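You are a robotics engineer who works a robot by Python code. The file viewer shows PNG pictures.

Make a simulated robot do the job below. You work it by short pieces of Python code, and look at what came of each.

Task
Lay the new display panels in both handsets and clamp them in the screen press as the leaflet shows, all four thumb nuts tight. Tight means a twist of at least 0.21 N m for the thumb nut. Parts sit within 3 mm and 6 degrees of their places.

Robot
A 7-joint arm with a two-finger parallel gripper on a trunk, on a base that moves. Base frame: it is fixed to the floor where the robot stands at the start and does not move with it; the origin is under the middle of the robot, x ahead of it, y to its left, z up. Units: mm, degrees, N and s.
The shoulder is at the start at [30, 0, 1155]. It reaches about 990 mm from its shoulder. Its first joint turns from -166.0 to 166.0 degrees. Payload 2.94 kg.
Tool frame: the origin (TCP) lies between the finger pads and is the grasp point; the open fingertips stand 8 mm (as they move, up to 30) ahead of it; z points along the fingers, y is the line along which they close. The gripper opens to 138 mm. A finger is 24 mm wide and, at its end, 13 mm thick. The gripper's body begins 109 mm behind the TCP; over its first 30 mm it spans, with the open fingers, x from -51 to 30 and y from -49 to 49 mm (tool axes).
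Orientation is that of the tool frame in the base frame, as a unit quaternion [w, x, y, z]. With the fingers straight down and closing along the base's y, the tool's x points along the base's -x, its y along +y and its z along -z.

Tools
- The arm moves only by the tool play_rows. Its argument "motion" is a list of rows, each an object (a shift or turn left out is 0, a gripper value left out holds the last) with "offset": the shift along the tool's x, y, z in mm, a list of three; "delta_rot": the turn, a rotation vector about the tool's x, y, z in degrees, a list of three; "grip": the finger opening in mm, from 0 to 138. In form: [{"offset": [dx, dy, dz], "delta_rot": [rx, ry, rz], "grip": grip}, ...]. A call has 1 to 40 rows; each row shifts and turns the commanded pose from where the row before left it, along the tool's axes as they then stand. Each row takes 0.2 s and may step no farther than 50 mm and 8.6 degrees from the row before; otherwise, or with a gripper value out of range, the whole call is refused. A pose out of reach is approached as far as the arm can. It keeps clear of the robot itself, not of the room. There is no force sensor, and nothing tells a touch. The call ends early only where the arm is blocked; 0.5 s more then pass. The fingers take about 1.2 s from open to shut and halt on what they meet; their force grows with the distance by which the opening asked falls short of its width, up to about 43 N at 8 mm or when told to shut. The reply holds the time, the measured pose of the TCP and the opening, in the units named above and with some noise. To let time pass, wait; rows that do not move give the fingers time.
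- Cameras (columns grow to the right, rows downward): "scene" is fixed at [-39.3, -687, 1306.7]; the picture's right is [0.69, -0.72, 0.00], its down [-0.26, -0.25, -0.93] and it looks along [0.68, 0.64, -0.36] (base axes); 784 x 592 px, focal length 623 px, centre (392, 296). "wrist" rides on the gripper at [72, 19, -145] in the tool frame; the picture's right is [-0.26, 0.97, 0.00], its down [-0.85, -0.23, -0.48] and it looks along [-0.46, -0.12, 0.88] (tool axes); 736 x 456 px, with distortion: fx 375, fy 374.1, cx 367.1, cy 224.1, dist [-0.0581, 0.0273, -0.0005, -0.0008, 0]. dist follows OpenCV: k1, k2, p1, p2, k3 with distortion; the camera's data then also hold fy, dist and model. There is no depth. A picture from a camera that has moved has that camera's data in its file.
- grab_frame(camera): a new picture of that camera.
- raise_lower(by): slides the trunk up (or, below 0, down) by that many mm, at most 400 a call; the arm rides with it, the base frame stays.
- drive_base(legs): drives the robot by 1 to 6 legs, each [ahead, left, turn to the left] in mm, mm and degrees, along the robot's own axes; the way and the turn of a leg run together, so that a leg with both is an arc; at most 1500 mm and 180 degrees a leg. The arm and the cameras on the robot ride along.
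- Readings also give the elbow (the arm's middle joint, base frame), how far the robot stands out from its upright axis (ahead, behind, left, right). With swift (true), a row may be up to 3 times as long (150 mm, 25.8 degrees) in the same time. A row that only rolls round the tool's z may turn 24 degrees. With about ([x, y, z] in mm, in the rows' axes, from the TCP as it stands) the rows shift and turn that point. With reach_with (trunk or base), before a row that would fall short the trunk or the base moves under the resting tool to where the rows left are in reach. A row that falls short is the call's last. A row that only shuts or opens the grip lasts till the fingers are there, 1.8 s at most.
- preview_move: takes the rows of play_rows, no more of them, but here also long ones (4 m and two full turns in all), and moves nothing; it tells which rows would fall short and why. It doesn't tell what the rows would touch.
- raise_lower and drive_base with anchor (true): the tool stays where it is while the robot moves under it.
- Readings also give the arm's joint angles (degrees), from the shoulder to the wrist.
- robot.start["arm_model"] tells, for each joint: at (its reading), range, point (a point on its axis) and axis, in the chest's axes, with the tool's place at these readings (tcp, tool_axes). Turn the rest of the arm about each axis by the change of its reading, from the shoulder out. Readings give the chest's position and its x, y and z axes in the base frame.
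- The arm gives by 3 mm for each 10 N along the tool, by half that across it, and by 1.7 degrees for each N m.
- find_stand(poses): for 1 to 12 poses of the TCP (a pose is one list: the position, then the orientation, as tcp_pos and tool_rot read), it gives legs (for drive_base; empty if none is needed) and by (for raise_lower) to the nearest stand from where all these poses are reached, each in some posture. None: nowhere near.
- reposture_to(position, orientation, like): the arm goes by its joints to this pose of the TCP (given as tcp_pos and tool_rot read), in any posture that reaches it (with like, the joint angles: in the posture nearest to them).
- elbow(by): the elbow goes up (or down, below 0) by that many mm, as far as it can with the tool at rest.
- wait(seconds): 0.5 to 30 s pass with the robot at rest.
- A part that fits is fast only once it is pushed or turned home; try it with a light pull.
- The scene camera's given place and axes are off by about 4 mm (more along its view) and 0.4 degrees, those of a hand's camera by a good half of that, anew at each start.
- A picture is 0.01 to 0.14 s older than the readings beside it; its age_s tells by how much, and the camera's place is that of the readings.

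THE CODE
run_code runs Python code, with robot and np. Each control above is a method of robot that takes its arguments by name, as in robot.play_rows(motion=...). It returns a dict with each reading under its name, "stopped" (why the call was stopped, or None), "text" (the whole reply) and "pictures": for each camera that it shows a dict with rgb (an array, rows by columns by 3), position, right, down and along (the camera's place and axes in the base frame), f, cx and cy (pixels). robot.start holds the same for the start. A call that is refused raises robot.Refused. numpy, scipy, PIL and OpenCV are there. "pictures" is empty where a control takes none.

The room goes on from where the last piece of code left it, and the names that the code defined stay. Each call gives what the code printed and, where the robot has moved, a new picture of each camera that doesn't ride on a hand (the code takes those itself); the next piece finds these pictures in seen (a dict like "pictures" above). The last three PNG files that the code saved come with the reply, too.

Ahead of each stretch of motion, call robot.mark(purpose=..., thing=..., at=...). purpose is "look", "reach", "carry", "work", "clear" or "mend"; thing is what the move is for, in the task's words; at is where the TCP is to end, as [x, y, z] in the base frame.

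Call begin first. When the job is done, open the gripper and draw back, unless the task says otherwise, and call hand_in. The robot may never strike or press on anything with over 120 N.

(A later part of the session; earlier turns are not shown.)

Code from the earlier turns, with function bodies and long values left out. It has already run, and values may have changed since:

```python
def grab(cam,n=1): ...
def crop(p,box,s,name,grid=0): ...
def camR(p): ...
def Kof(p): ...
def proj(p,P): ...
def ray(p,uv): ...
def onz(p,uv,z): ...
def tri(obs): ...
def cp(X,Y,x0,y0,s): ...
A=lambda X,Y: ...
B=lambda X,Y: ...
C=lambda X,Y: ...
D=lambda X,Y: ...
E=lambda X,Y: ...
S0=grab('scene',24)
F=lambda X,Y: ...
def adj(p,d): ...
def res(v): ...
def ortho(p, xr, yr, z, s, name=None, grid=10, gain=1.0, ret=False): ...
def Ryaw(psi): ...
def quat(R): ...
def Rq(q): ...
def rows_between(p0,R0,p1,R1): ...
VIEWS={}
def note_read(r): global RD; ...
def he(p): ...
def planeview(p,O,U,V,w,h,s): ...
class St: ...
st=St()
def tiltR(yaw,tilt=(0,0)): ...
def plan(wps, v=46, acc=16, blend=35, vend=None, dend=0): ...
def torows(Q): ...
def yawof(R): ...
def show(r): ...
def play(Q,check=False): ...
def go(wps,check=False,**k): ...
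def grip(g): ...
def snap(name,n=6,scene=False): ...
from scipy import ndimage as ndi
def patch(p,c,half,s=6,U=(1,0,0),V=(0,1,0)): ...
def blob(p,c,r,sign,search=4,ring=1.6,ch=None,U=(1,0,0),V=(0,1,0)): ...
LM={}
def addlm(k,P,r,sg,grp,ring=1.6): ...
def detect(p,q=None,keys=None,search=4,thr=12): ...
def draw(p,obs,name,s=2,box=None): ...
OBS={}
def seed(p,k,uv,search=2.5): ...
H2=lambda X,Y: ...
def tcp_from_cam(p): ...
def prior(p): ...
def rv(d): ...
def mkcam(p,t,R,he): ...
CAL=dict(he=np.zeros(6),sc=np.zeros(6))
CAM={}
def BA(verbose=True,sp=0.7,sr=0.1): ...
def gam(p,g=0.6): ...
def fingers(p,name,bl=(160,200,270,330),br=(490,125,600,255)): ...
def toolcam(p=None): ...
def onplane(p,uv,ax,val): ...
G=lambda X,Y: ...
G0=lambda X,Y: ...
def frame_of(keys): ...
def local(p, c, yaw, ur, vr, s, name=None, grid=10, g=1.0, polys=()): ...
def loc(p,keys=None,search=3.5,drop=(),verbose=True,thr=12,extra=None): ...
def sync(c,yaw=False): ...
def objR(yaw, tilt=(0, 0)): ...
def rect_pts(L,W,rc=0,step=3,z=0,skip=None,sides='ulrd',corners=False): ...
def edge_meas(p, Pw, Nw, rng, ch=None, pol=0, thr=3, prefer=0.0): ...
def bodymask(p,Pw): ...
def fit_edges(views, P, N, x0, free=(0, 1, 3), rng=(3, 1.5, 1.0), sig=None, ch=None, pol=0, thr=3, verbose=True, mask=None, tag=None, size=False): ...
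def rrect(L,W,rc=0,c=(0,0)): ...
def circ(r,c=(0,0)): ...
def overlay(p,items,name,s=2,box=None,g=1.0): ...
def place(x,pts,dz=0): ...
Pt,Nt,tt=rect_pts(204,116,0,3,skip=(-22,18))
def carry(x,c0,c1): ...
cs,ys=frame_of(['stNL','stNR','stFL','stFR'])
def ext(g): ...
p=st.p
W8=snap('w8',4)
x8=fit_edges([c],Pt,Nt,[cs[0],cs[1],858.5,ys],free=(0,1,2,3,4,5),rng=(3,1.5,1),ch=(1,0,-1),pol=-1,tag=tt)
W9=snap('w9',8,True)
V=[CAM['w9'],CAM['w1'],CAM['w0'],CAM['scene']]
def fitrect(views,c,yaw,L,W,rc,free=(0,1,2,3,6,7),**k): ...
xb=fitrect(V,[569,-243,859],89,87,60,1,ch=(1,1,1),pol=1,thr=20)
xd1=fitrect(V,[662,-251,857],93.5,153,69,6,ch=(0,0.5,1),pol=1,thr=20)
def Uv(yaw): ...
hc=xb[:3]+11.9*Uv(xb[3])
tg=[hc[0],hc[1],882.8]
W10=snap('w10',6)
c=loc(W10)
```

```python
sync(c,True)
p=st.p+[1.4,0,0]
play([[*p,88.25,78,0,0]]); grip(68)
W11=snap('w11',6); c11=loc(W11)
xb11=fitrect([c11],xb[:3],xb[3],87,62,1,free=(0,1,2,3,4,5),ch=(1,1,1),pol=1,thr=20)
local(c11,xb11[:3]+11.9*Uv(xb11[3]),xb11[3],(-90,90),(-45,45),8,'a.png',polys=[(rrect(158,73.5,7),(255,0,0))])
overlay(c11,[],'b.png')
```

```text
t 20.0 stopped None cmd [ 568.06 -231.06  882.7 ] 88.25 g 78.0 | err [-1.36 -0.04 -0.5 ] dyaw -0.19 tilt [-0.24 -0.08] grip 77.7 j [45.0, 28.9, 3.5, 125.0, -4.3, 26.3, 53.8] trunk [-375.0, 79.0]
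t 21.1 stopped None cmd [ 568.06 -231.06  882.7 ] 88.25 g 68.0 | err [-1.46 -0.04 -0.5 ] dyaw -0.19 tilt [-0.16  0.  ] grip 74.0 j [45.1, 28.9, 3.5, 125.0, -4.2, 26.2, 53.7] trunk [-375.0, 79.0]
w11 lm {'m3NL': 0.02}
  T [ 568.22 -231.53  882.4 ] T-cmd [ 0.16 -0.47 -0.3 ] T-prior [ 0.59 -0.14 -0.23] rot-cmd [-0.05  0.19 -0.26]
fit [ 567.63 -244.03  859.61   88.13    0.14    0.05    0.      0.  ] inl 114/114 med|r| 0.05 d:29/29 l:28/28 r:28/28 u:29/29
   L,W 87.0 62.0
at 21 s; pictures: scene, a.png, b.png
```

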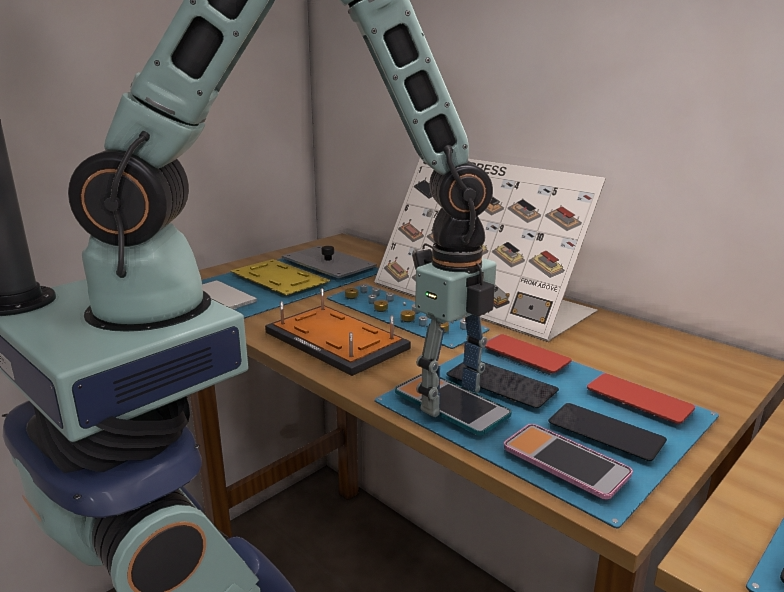

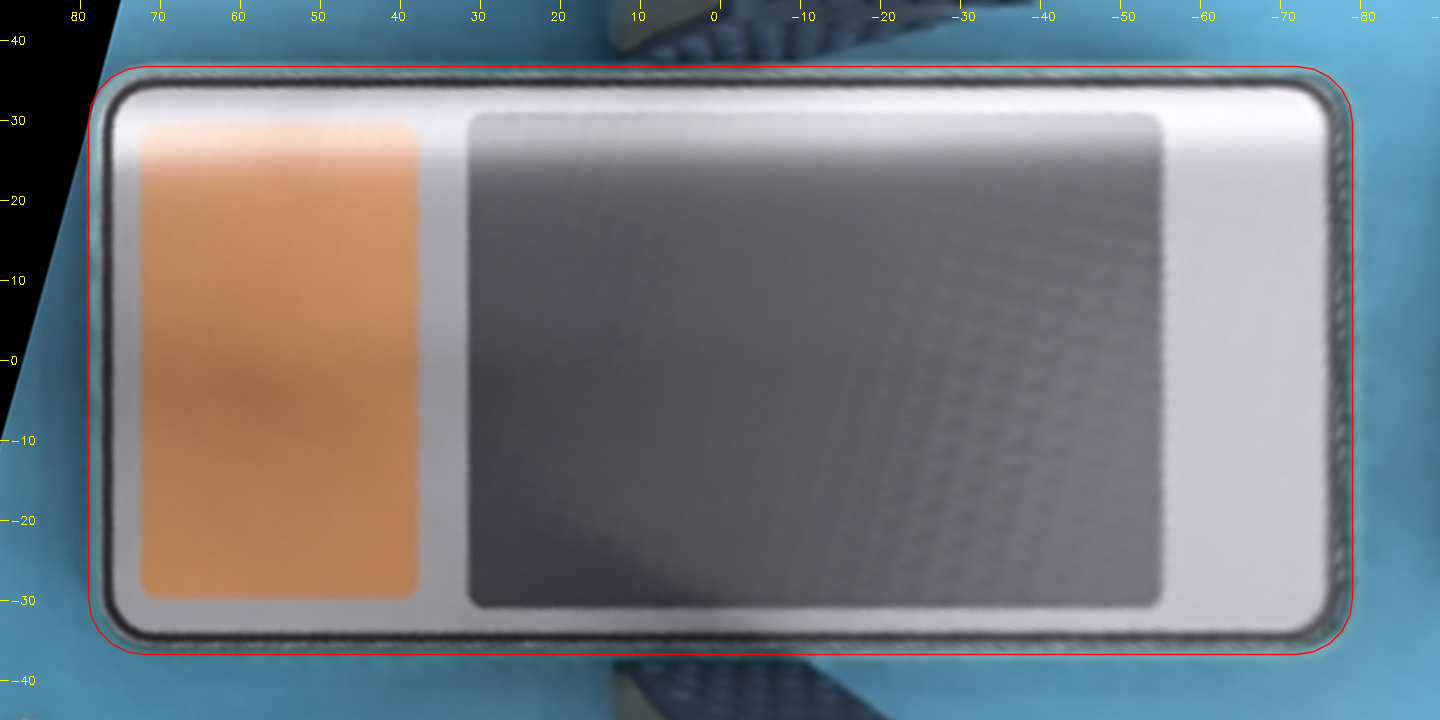

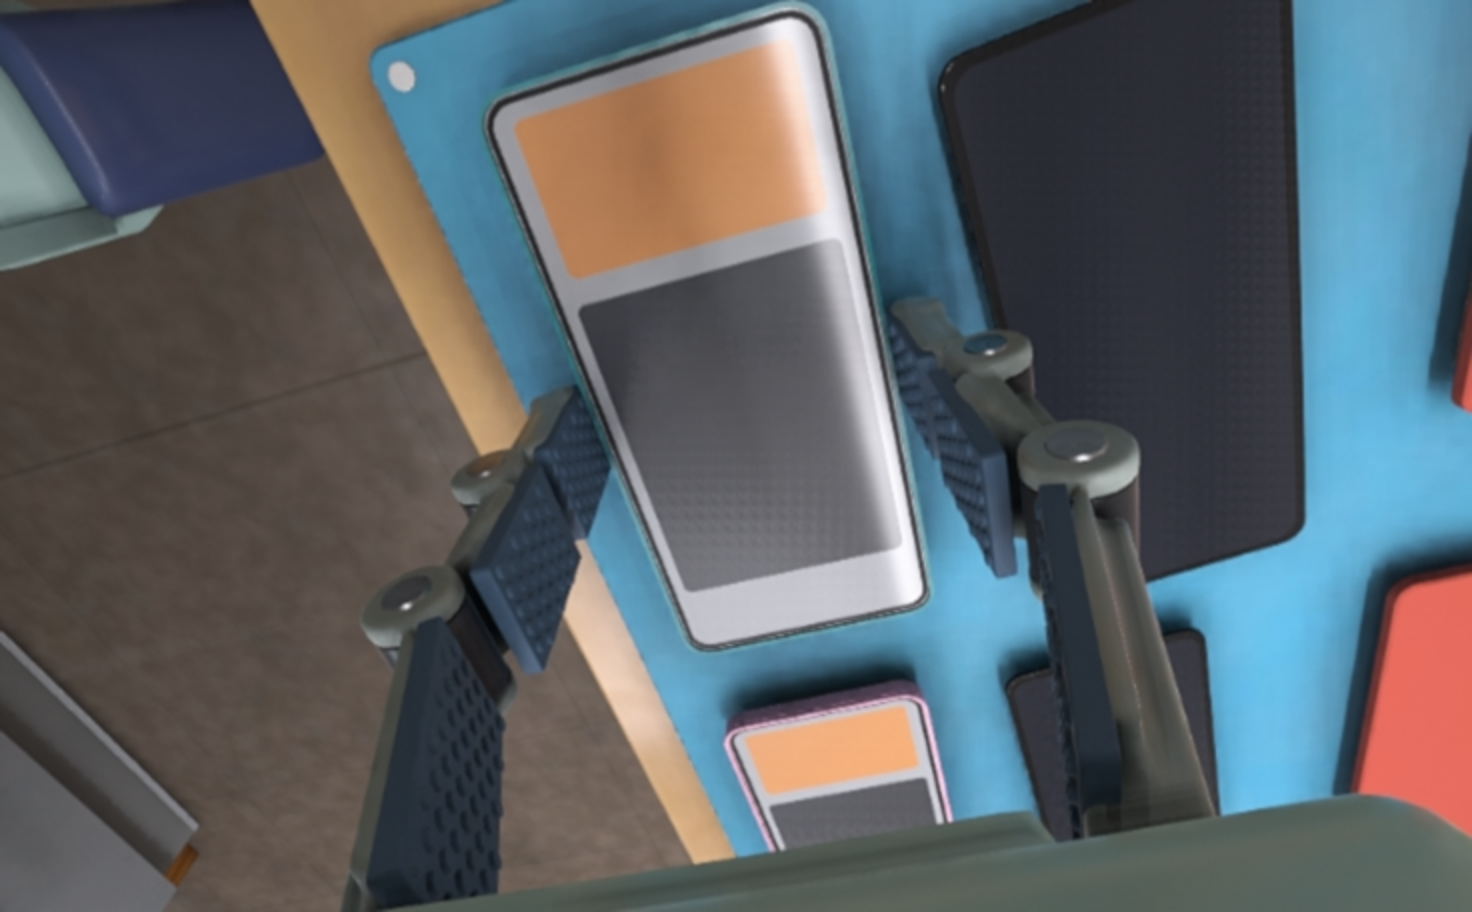

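```python
def inhand(x,c): # object pose -> (offset in tool, yaw diff)
    return c['TR'].T@(x[:3]-c['T']), (x[3]-yawof(c['TR'])+180)%360-180
def tcp_for(pos,yaw,ih): 
    ty=yaw-ih[1]; return np.array(pos)-Ryaw(ty)@ih[0],ty
xh=xb11.copy(); xh[:3]+=11.9*Uv(xb11[3]); ih=inhand(xh,c11); print(ih)
cs,ys=frame_of(['stNL','stNR','stFL','stFR'])
tg,ty=tcp_for([610.2,52.6,859+6.6+10],88.85,ih); print(tg,ty)
sync(c11,True); p=st.p.copy()
robot.mark(purpose='carry',thing='teal handset',at=list(tg))
go([dict(p=[p[0],p[1],952],b=45),dict(p=[tg[0],tg[1],952],yaw=ty,b=30),dict(p=tg)],check=True,v=42,acc=13,vend=7,dend=10)
W12=snap('w12',8,True); c12=loc(W12,keys=[k for k in LM if not LM[k].get('gone')])
xp=carry(xb11,c11,c12); print(xp)
xb12=fitrect([c12],xp[:3],xp[3],87,62,1,free=(0,1,2,3,4,5),ch=(1,1,1),pol=1,thr=20)
xt12=fit_edges([c12],Pt,Nt,[cs[0],cs[1],859,ys],free=(0,1,2,3),rng=(3,1.5,1),ch=(1,0,-1),pol=-1,tag=tt,thr=15)
draw(W12,c12['obs'],'a.png')
```

```text
(array([-0.59, -0.1 , 22.79]), np.float64(0.14954333236690331))
[610.31  53.19 898.39] 88.70045666763309
t 24.4 stopped None cmd [610.31  53.19 898.39] 88.7 g 68.0 | err [0.19 0.01 0.51] dyaw -0.32 tilt [0.   0.16] grip 74.0 j [7.0, 21.6, 12.1, 135.4, -10.6, 23.9, 105.5] trunk [-375.0, 79.0]
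w12 lm {'matNR': 0.09, 'matFR': 0.1, 'm3NL': 0.22, 'm3FL': 0.22, 'nut2': 0.13, 'nut3': 0.11, 'nut4': 0.11, 'sp5': 0.34, 'sp6': 0.06, 'sp8': 0.18, 'stNL': 0.09, 'stNR': 0.04, 'stFR': 0.26}
  T [611.72  52.49 899.45] T-cmd [ 1.4  -0.7   1.06] T-prior [ 0.7  -0.73  0.44] rot-cmd [ 0.15  0.19 -0.28]
[611.23  40.07 876.62  88.57   0.34   0.05  87.    62.  ]
fit [611.22  40.09 876.67  88.59   0.36  -0.03   0.     0.  ] inl 114/114 med|r| 0.05 d:29/29 l:28/28 r:28/28 u:29/29
   L,W 87.0 62.0
fit [610.26  52.73 860.53  88.81   0.     0.     0.     0.  ] inl 119/122 med|r| 0.09 d:50/52 l:46/46 r:23/24
at 24 s; pictures: scene, a.png
```

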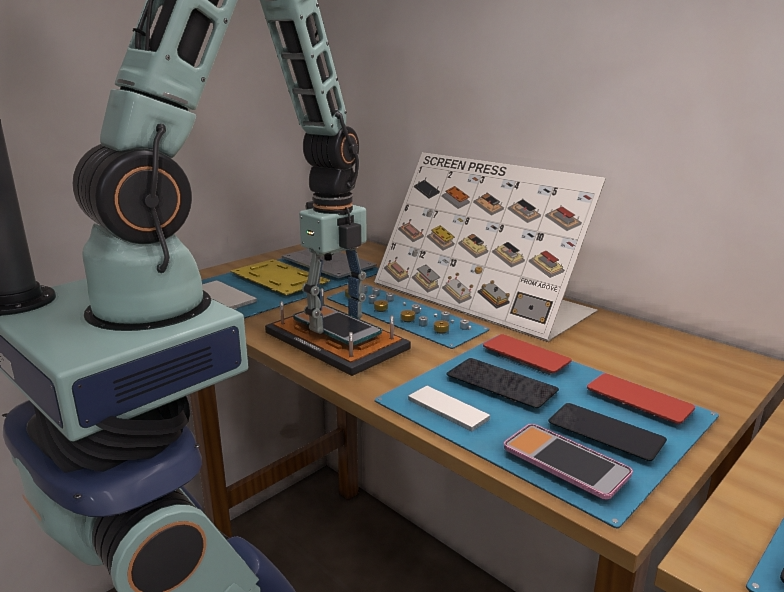

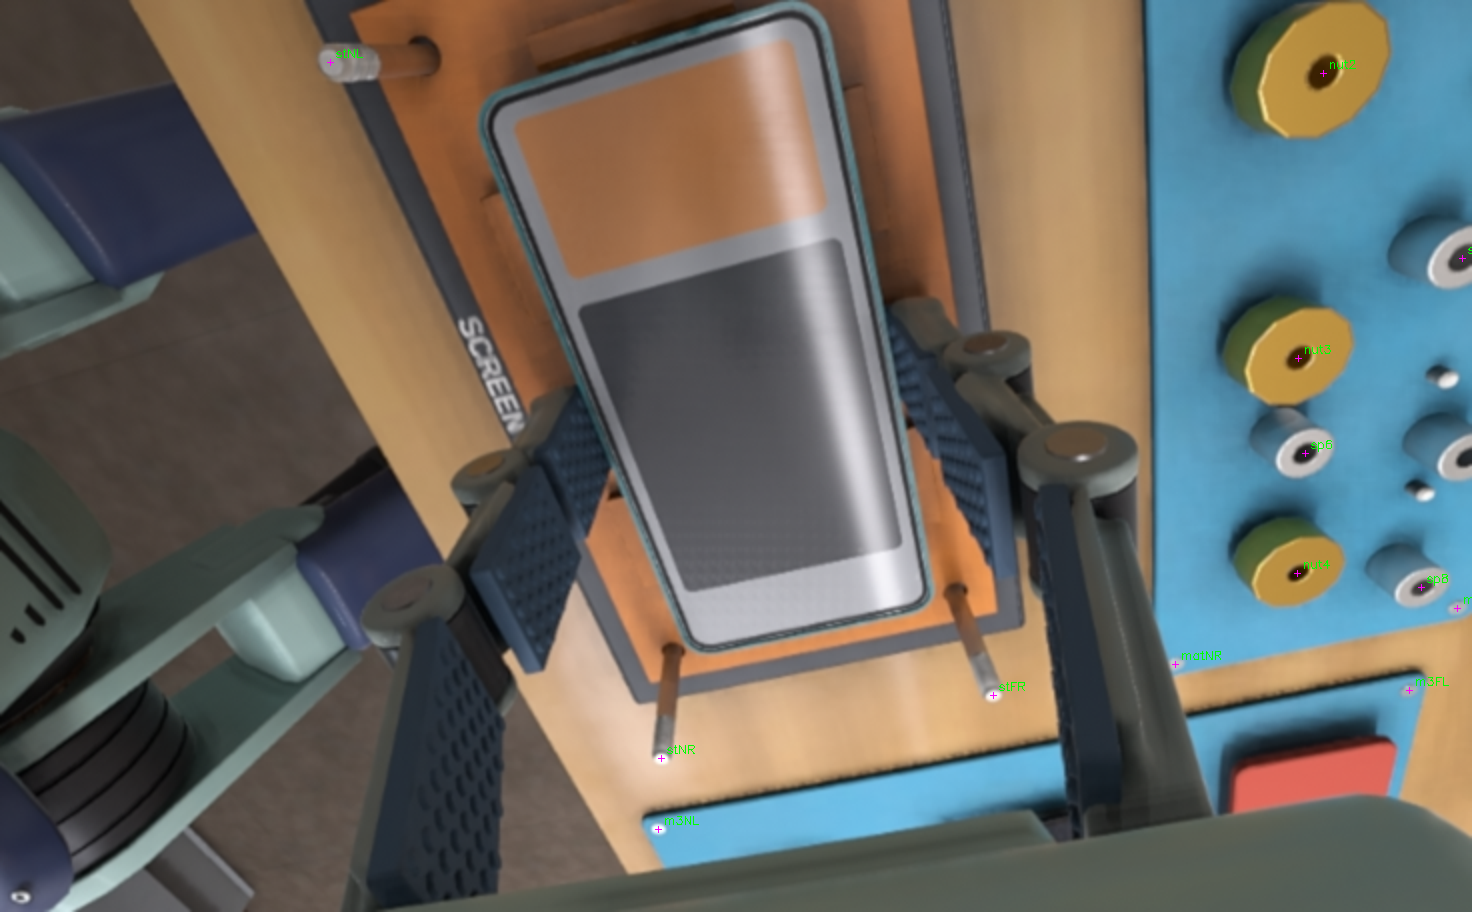

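```python
OBS['w12']=c12['obs']; OBS['w8']=CAM['w8']['obs']; BA(False); c12=CAM['w12']
print(CAL['he'])
cs,ys=frame_of(['stNL','stNR','stFL','stFR']); print(cs,ys)
xbase=fitrect([CAM['w0'],CAM['w1'],CAM['w2'],CAM['scene']],[cs[0],cs[1],856],ys,228,134,0,rng=(1.5,1,1))
xbase2=fitrect([CAM['w12'],CAM['w8'],CAM['w7'],CAM['w1']],[cs[0],cs[1],856],ys,228,134,0,rng=(1.5,1,1),ch=(1,0,-1),pol=1,thr=15)
xt12=fit_edges([c12,CAM['w8']],Pt,Nt,[cs[0],cs[1],859,ys],free=(0,1,2,3),rng=(3,1.5,1),ch=(1,0,-1),pol=-1,tag=tt,thr=15)
sc=lambda n:dict(CAM['scene'],rgb=VIEWS[n+'_s']['rgb'])
overlay(sc('w9'),[],'a.png',10,(260,295,415,380),g=0.6)
overlay(sc('w5'),[],'b.png',10,(260,270,415,345),g=0.6)
local(CAM['w8'],xt12[:3],xt12[3],(-120,110),(-72,72),6.5,'c.png',polys=[(rrect(158,74,7),(255,0,0))])
```

```text
[ 0.95 -0.87  1.32  0.1  -0.06 -0.07]
[609.67  52.31 902.53] 88.88661645071414
fit [609.75  51.7  856.61  88.89   0.     0.    -0.23   1.47] inl 773/794 med|r| 0.15 d:192/192 l:167/169 r:248/248 u:166/185
   L,W 227.77 135.47
fit [609.72  51.23 856.19  88.89   0.     0.    -1.12   1.36] inl 596/605 med|r| 0.16 d:226/230 l:204/205 r:166/170
   L,W 226.88 135.36
fit [610.2   52.98 860.58  88.81   0.     0.     0.     0.  ] inl 271/274 med|r| 0.10 d:103/104 l:101/102 r:67/68
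at 24 s; pictures: a.png, b.png, c.png
```

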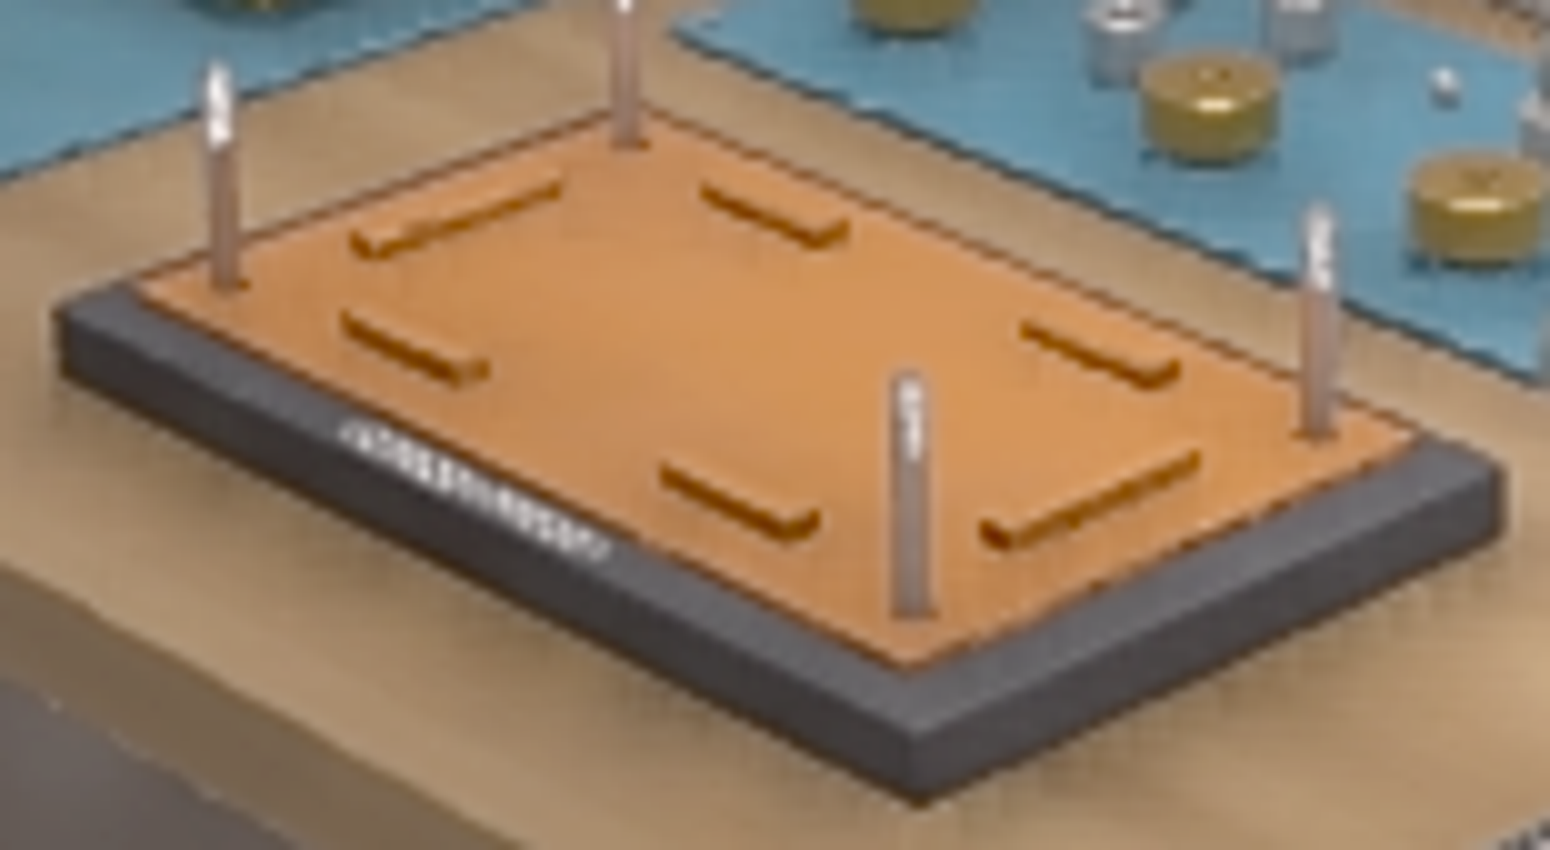

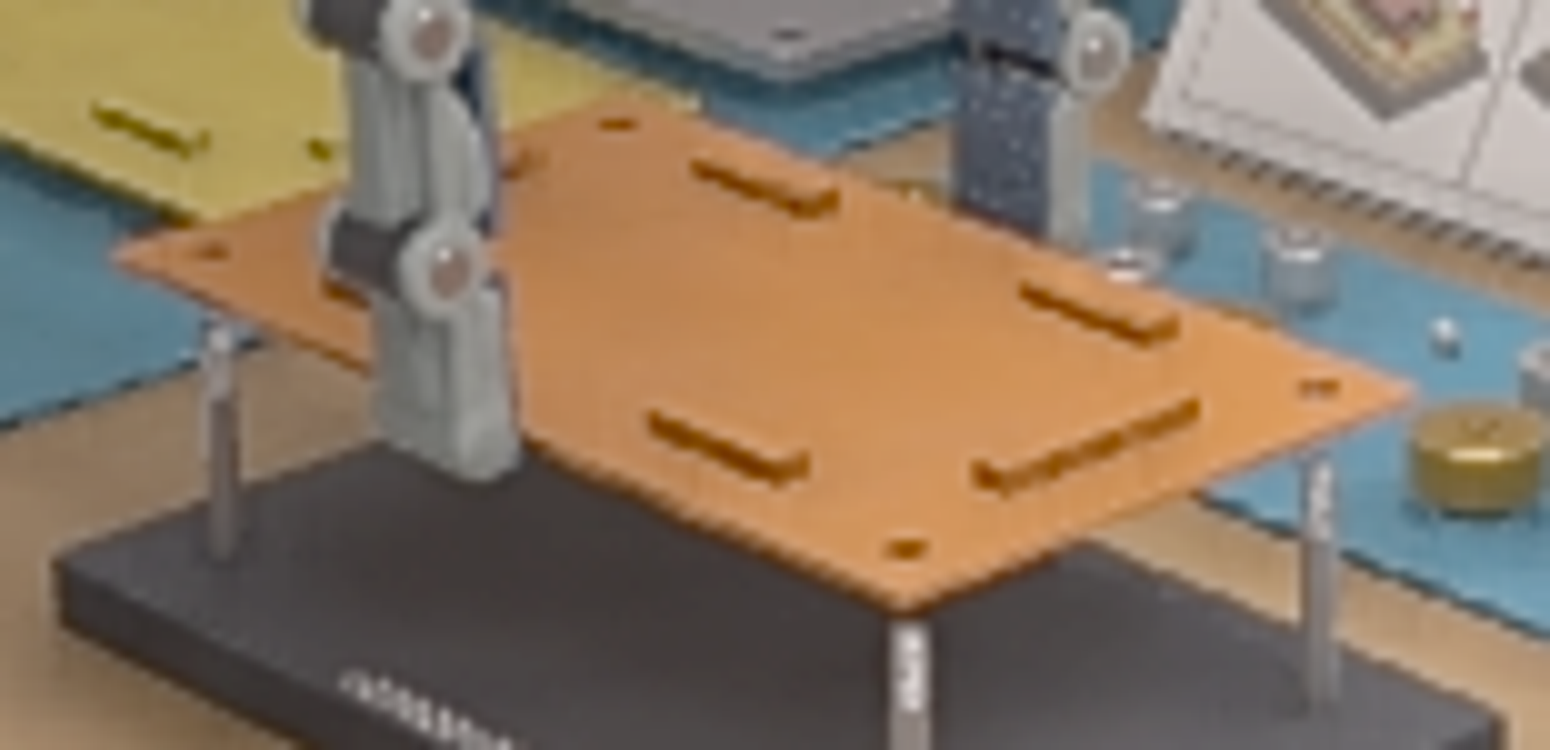

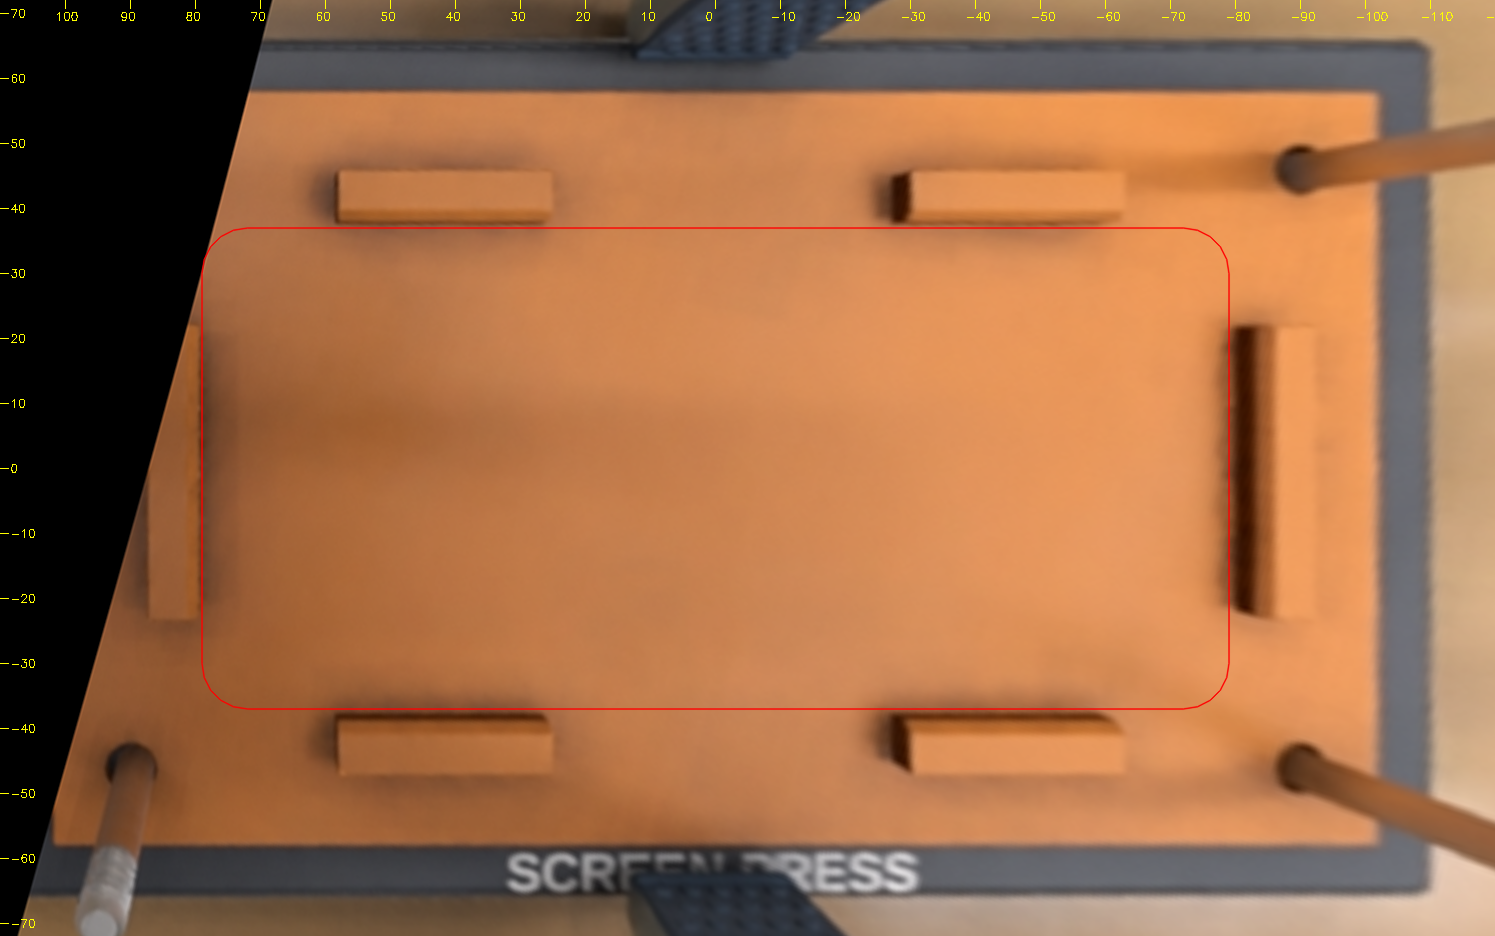

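```python
def sweep(pa,pb,c,yaw,ur,vr,zs,blur=1.0):
    out=[]
    for z in zs:
        a=local(pa,[c[0],c[1],z],yaw,ur,vr,4,grid=0).astype(np.float32).mean(2); b=local(pb,[c[0],c[1],z],yaw,ur,vr,4,grid=0).astype(np.float32).mean(2)
        a=ndi.gaussian_filter(a,blur*4); b=ndi.gaussian_filter(b,1); a-=a.mean(); b-=b.mean(); out.append((a*b).sum()/np.sqrt((a*a).sum()*(b*b).sum()))
    i=np.argmax(out); return zs[i],out[i]
zs=np.arange(853,862,0.1)
print(sweep(CAM['w8'],CAM['w1'],xt12,xt12[3],(-34,-18),(-66,-60.5),zs,0.6))
print(sweep(CAM['w8'],CAM['w0'],xt12,xt12[3],(-34,-18),(-66,-60.5),zs,0.8))
print(sweep(CAM['w12'],CAM['w0'],xt12,xt12[3],(10,35),(-66,-60.5),zs,0.8))
print(sweep(CAM['w12'],CAM['w2'],xt12,xt12[3],(15,35),(-66,-60.5),zs,0.8))
print(sweep(CAM['w1'],CAM['w0'],xt12,xt12[3],(-36,-5),(-67,-55),zs,0.3))
print(sweep(CAM['w1'],CAM['scene'],xt12,xt12[3],(-36,-5),(-67,-55),zs,0.5))
print(tri([(CAM['w2'],(413.2,369)),(CAM['scene'],A(165,301)),(CAM['w0'],D(695,146))]))
```

```text
(np.float64(858.0000000000011), np.float32(0.7295297))
(np.float64(858.2000000000012), np.float32(0.6653109))
(np.float64(858.1000000000012), np.float32(0.82058156))
(np.float64(858.1000000000012), np.float32(0.90495116))
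(np.float64(858.1000000000012), np.float32(0.97331303))
(np.float64(858.1000000000012), np.float32(0.9093168))
(array([565.32, 144.04, 858.46]), [array([-0.2, -0.3]), array([ 0. , -0.2]), array([-0.2,  0.1])])
at 24 s; pictures: none, as the robot has not moved
```

```python
def ext(g): return 28.1-62.1+np.sqrt(62.1**2-(g/2-21.6)**2)
xb12=fitrect([c12],xp[:3],xp[3],87,62,1,free=(0,1,2,3,4,5),ch=(1,1,1),pol=1,thr=20)
hc=xb12[:3]+11.9*Uv(xb12[3]); d=np.array([xt12[0],xt12[1],866.4])-hc; dyaw=xt12[3]-xb12[3]; print(d,dyaw)
sync(c12,True); p=st.p.copy()
tg=p+d+[0,0,-0.3]
robot.mark(purpose='carry',thing='teal handset',at=list(tg))
go([dict(p=p+[d[0],d[1],-3],yaw=st.yaw+dyaw,b=1),dict(p=tg)],v=3,acc=4)
W13=snap('w13',6,True); c13=loc(W13,keys=[k for k in LM if not LM[k].get('gone')])
xp=carry(xb12,c12,c13); print(xp)
xb13=fitrect([c13],xp[:3],xp[3],87,62,1,free=(0,1,2,3,4,5),ch=(1,1,1),pol=1,thr=20); print(xb13[:3]+11.9*Uv(xb13[3]))
overlay(c13,[],'a.png'); overlay(sc('w13'),[],'b.png',10,(260,295,415,380),g=0.6)
```

```text
fit [611.14  40.2  876.69  88.58   0.35  -0.02   0.     0.  ] inl 114/114 med|r| 0.05 d:29/29 l:28/28 r:28/28 u:29/29
   L,W 87.0 62.0
[ -1.23   0.88 -10.29] 0.23020942965754898
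t 25.7 stopped None cmd [610.27  53.47 888.85] 88.66 g 68.0 | err [-1.77 -0.07  2.15] dyaw 0.21 tilt [-0.08 -0.08] grip 74.0 j [7.2, 23.0, 12.6, 135.8, -13.2, 22.3, 107.7] trunk [-375.0, 79.0]
w13 lm {'matNR': 0.09, 'm3NL': 0.03, 'm3FL': 0.09, 'nut2': 0.08, 'nut3': 0.11, 'nut4': 0.25, 'sp6': 0.08, 'sp8': 0.12, 'stNL': 0.06, 'stNR': 0.12, 'stFR': 0.14}
  T [609.73  53.44 889.83] T-cmd [-0.54 -0.02  0.98] T-prior [ 0.22 -0.27 -0.3 ] rot-cmd [-0.03  0.11  0.26]
[609.5   40.99 867.11  89.07   0.19  -0.1   87.    62.  ]
fit [609.5   40.99 867.12  89.07   0.12  -0.07   0.     0.  ] inl 114/114 med|r| 0.05 d:29/29 l:28/28 r:28/28 u:29/29
   L,W 87.0 62.0
[609.69  52.88 867.12]
at 26 s; pictures: scene, a.png, b.png
```

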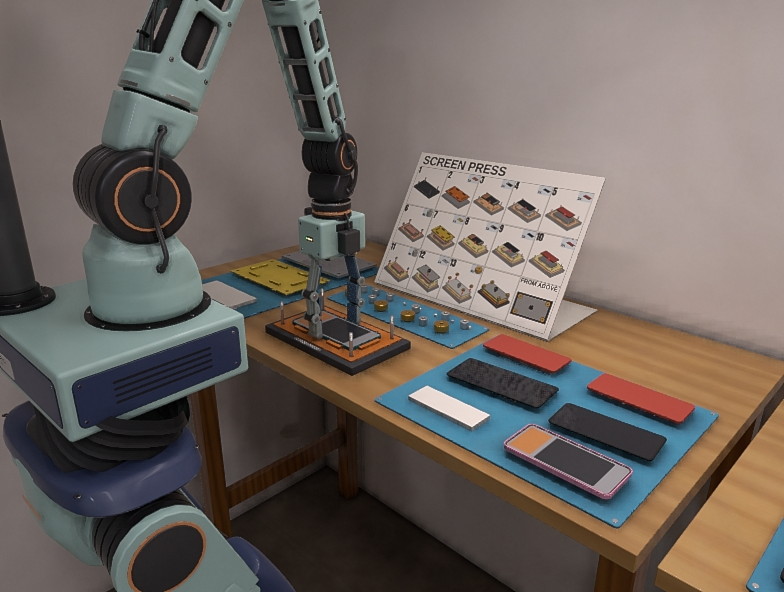

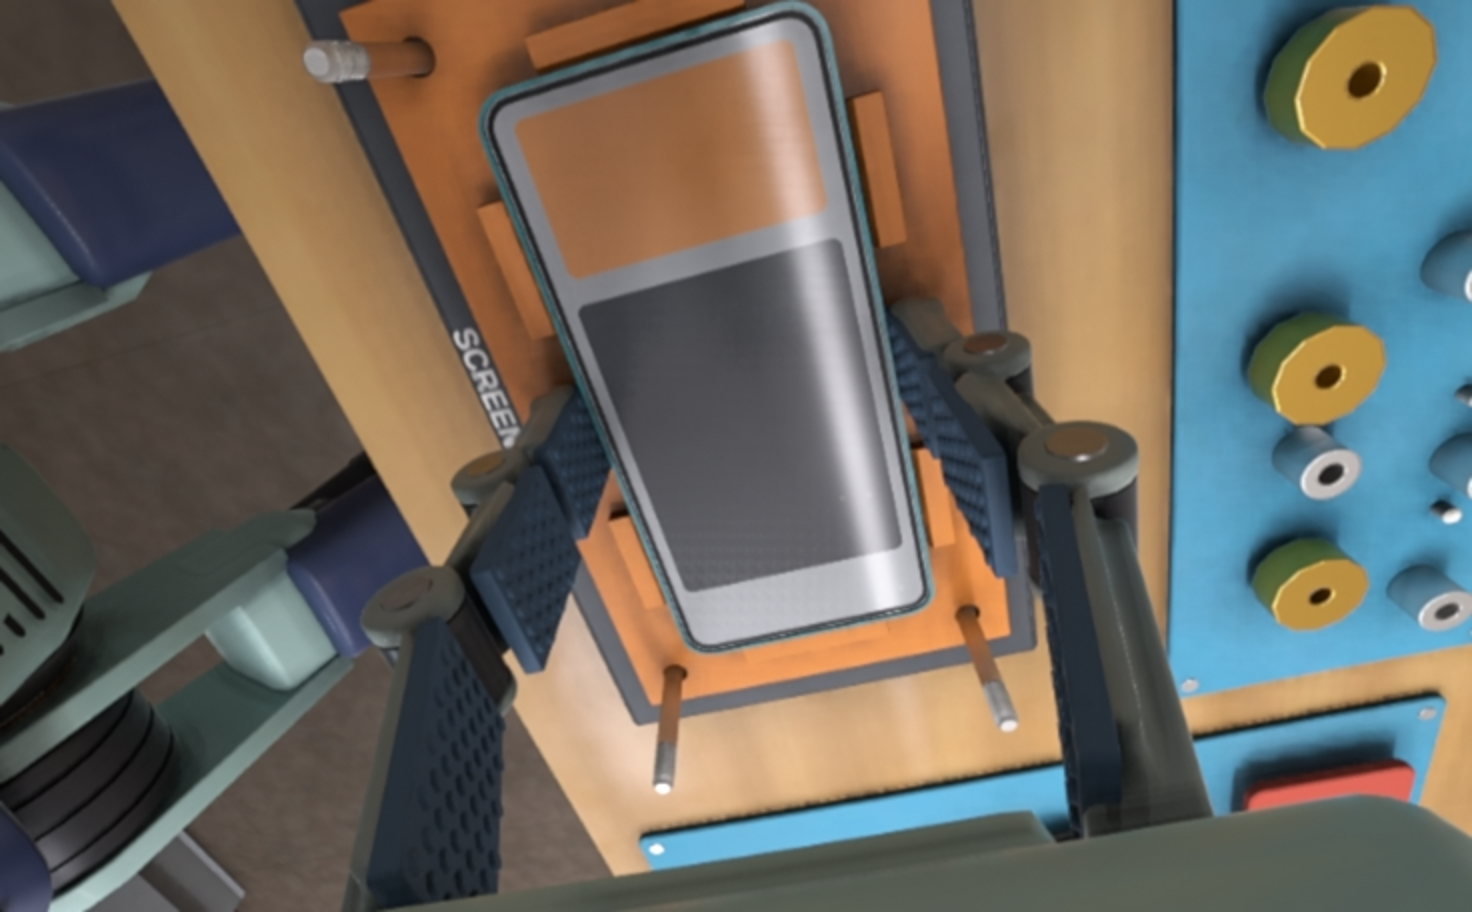

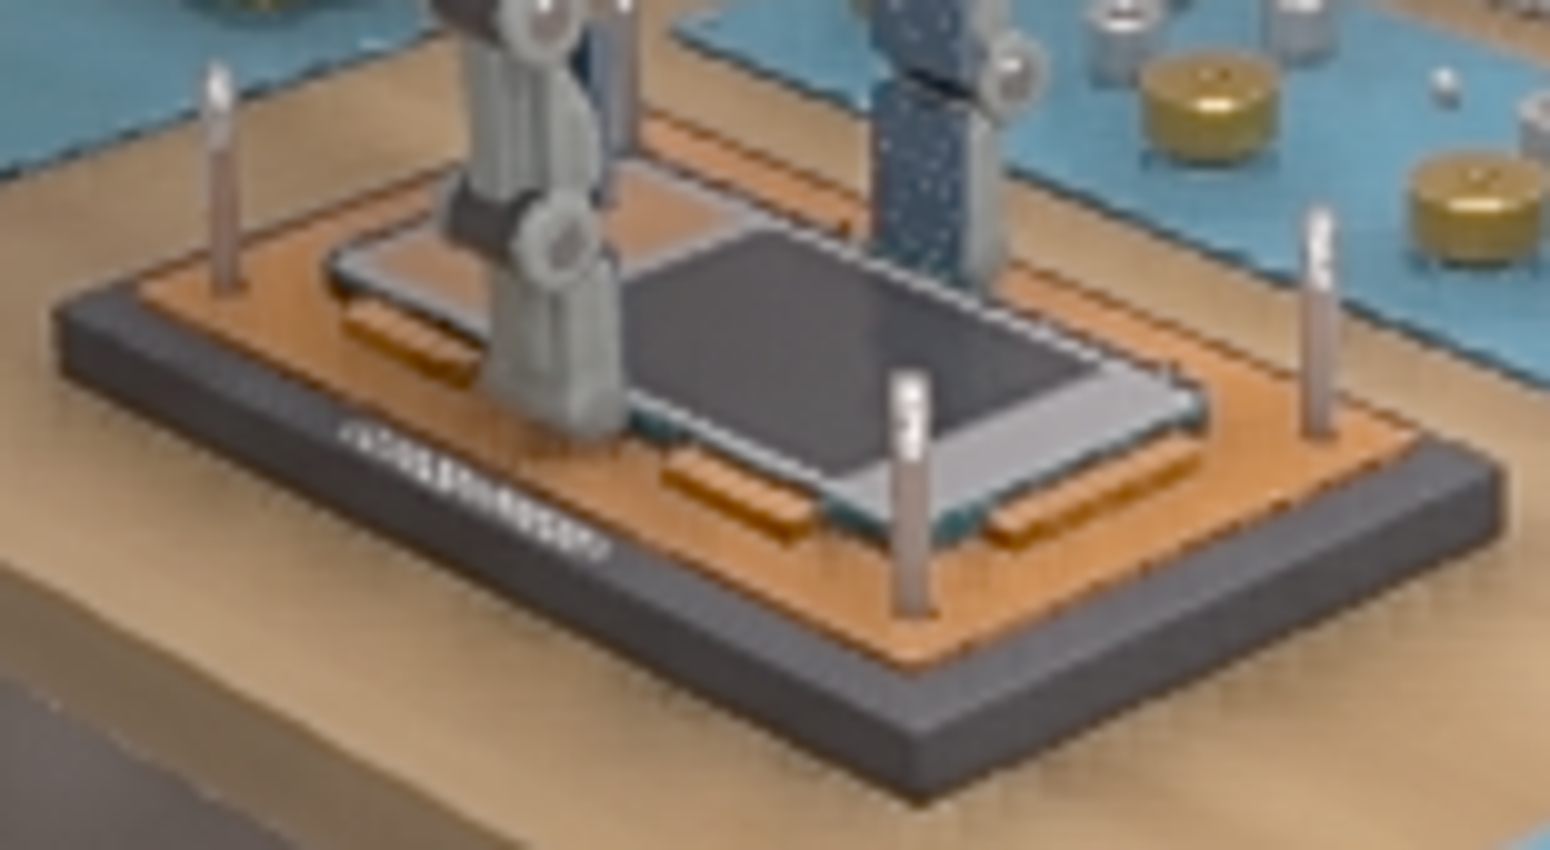

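```python
OBS['w13']=c13['obs']
robot.mark(purpose='clear',thing='teal handset',at=[610.3,53.5,945])
grip(82)
W14=snap('w14',6); c14=loc(W14,keys=[k for k in LM if not LM[k].get('gone')])
xb14=fitrect([c14],xb13[:3],xb13[3],87,62,1,free=(0,1,2,3,4,5),ch=(1,1,1),pol=1,thr=20); teal=xb14[:6].copy(); teal[:3]+=11.9*Uv(xb14[3]); print('teal',teal)
sync(c14); p=st.p.copy()
tg=[663.4,-247,925]
robot.mark(purpose='reach',thing='large display panel',at=tg)
go([dict(p=[p[0],p[1],950],b=40),dict(p=[655,-200,950],b=60),dict(p=tg,yaw=94.1,g=80)],check=True)
W15=snap('w15',8); c15=loc(W15); draw(W15,c15.get('obs',{}),'a.png')
```

```text
t 26.3 stopped None cmd [610.27  53.47 888.85] 88.66 g 82.0 | err [-1.47  0.03 -0.95] dyaw 0.21 tilt [-0.08 -0.08] grip 81.6 j [7.1, 23.2, 12.5, 135.9, -13.3, 22.1, 107.8] trunk [-375.0, 79.0]
w14 lm {'m3NL': 0.07, 'm3FL': 0.13, 'nut2': 0.06, 'nut3': 0.11, 'nut4': 0.24, 'sp6': 0.08, 'sp8': 0.09, 'stNL': 0.09, 'stNR': 0.1, 'stFR': 0.17}
  T [609.43  53.5  888.63] T-cmd [-0.84  0.03 -0.22] T-prior [-0.1   0.09  0.03] rot-cmd [-0.04  0.14  0.23]
fit [609.39  40.99 867.07  89.07   0.09  -0.05   0.     0.  ] inl 114/114 med|r| 0.05 d:29/29 l:28/28 r:28/28 u:29/29
   L,W 87.0 62.0
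teal [609.59  52.89 867.07  89.07   0.09  -0.05]
t 29.1 stopped None cmd [ 663.4 -247.   925. ] 94.1 g 80.0 | err [ 1.6 -1.7 -0.7] dyaw -0.13 tilt [ 0.17 -0.16] grip 80.3 j [42.8, 32.5, 8.8, 107.3, -7.2, 40.5, 56.1] trunk [-375.0, 79.0]
w15 lm {'m3NL': 0.02, 'm3NR': 0.06}
  T [ 665.07 -247.78  925.16] T-cmd [ 1.67 -0.78  0.16] T-prior [0.41 0.26 0.2 ] rot-cmd [-0.07 -0.09 -0.09]
at 29 s; pictures: scene, a.png
```

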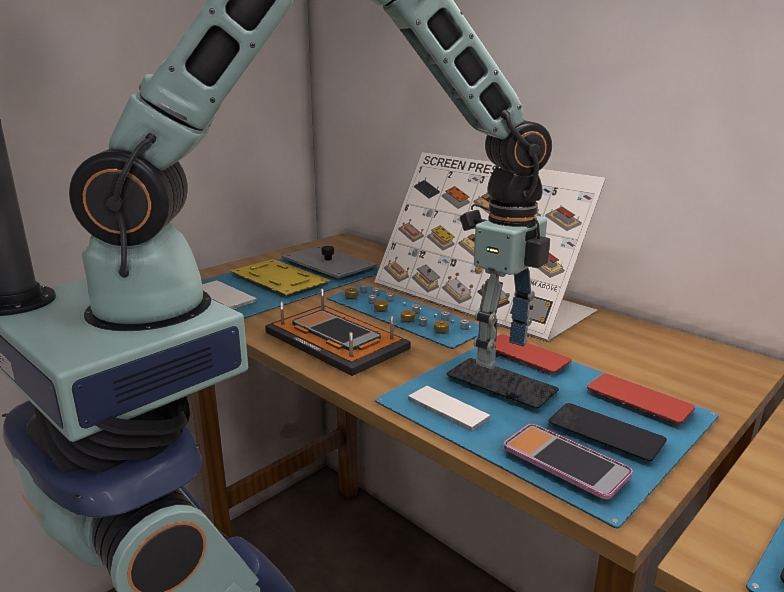

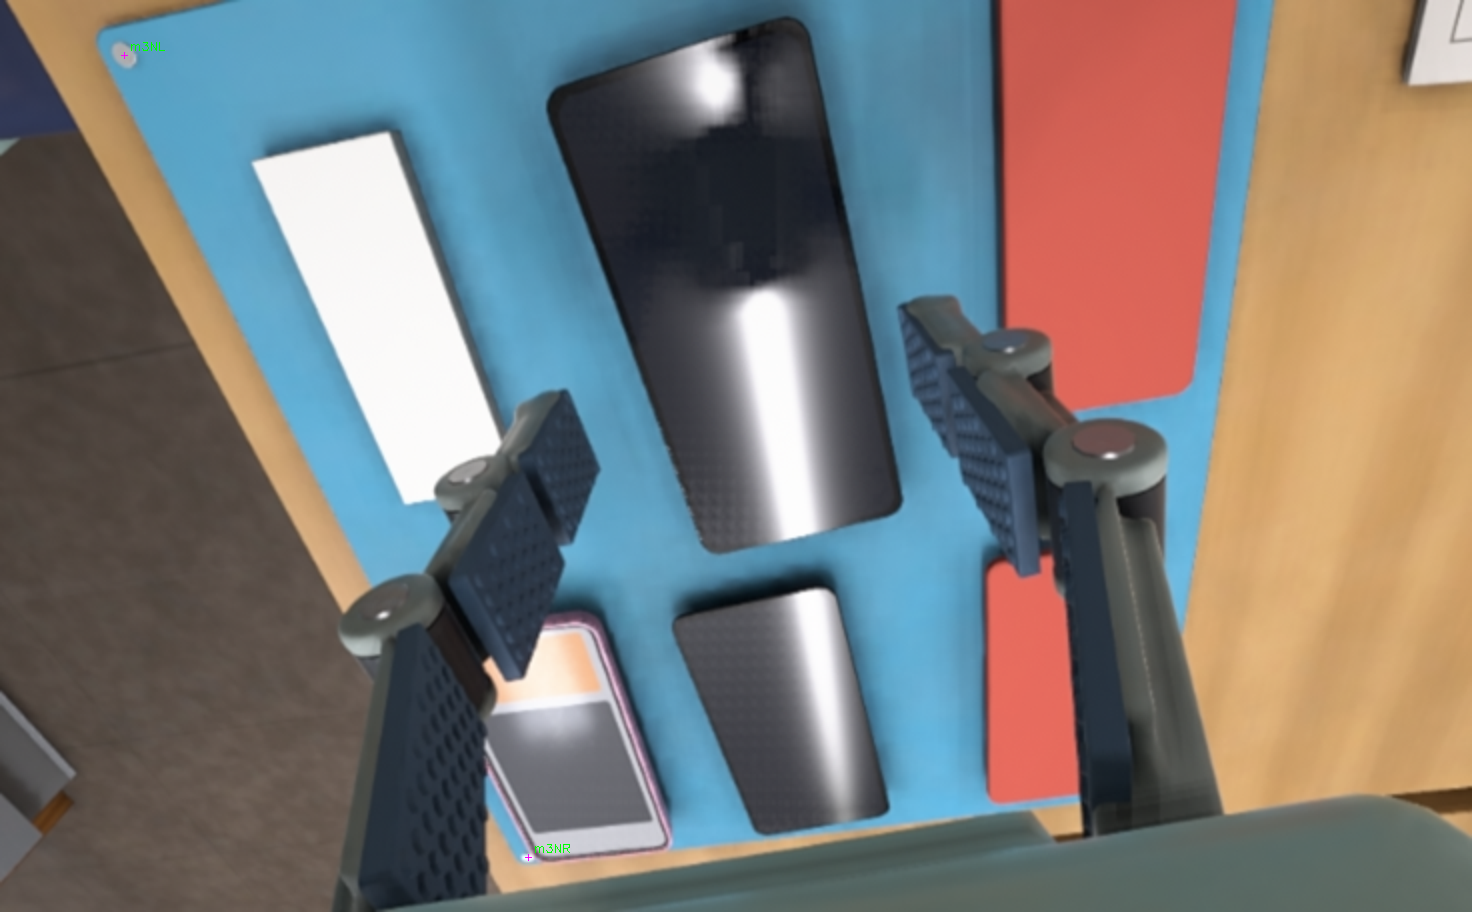

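```python
OBS['w15']=c15['obs']
xs=fitrect([c15,sc('w13')],[568,-232,853.5],88.3,118,34,0,ch=(1,0.3,0),pol=-1,thr=30,rng=(4,3,1.5,1))
xd1=fitrect([c15,CAM['w9'],CAM['w1'],CAM['w11']],[663.3,-249.1,855.4],94.15,154.6,70.6,6,ch=(0,0.5,1),pol=1,thr=25,rng=(1.5,1,1))
xd1b=fitrect([c15],xd1[:3],xd1[3],154.6,70.6,6,free=(0,1,3,6,7),ch=(-1,0,1),pol=1,thr=25,rng=(1.5,1,1))
xd2=fitrect([c15,CAM['w9'],CAM['w1'],CAM['w0']],[649.7,-419.9,855.4],93.96,137,62,6,ch=(0,0.5,1),pol=1,thr=25,rng=(1.5,1,1))
local(c15,xd1[:3],xd1[3],(-90,90),(-45,45),8,'a.png',g=0.6,polys=[(rrect(xd1[6],xd1[7],6),(255,0,0))])
overlay(c15,[(place(xs,rrect(xs[6],xs[7])),(255,0,0))],'b.png',4,(100,40,300,280))
local(c14,teal[:3],teal[3],(-90,90),(-50,50),8,'c.png',polys=[(rrect(xd1[6],xd1[7],6),(255,0,0))])
```

```text
fit [ 565.43 -231.57  853.64   88.94    0.      0.     -4.14   -0.43] inl 120/120 med|r| 0.06 d:18/18 r:70/70 u:32/32
   L,W 113.86 33.57
fit [ 662.4  -249.16  854.76   94.29    0.      0.      0.7    -0.01] inl 117/142 med|r| 0.26 d:59/61 l:6/14 u:52/67
   L,W 155.3 70.59
fit [ 662.08 -249.28  854.76   94.41    0.      0.      0.97    0.  ] inl 53/56 med|r| 0.14 d:26/28 u:27/28
   L,W 155.57 70.6
fit [ 648.85 -418.39  856.5    93.57    0.      0.      0.42    0.11] inl 105/106 med|r| 0.16 d:65/65 l:35/35 u:5/6
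   L,W 137.42 62.11
at 29 s; pictures: a.png, b.png, c.png
```

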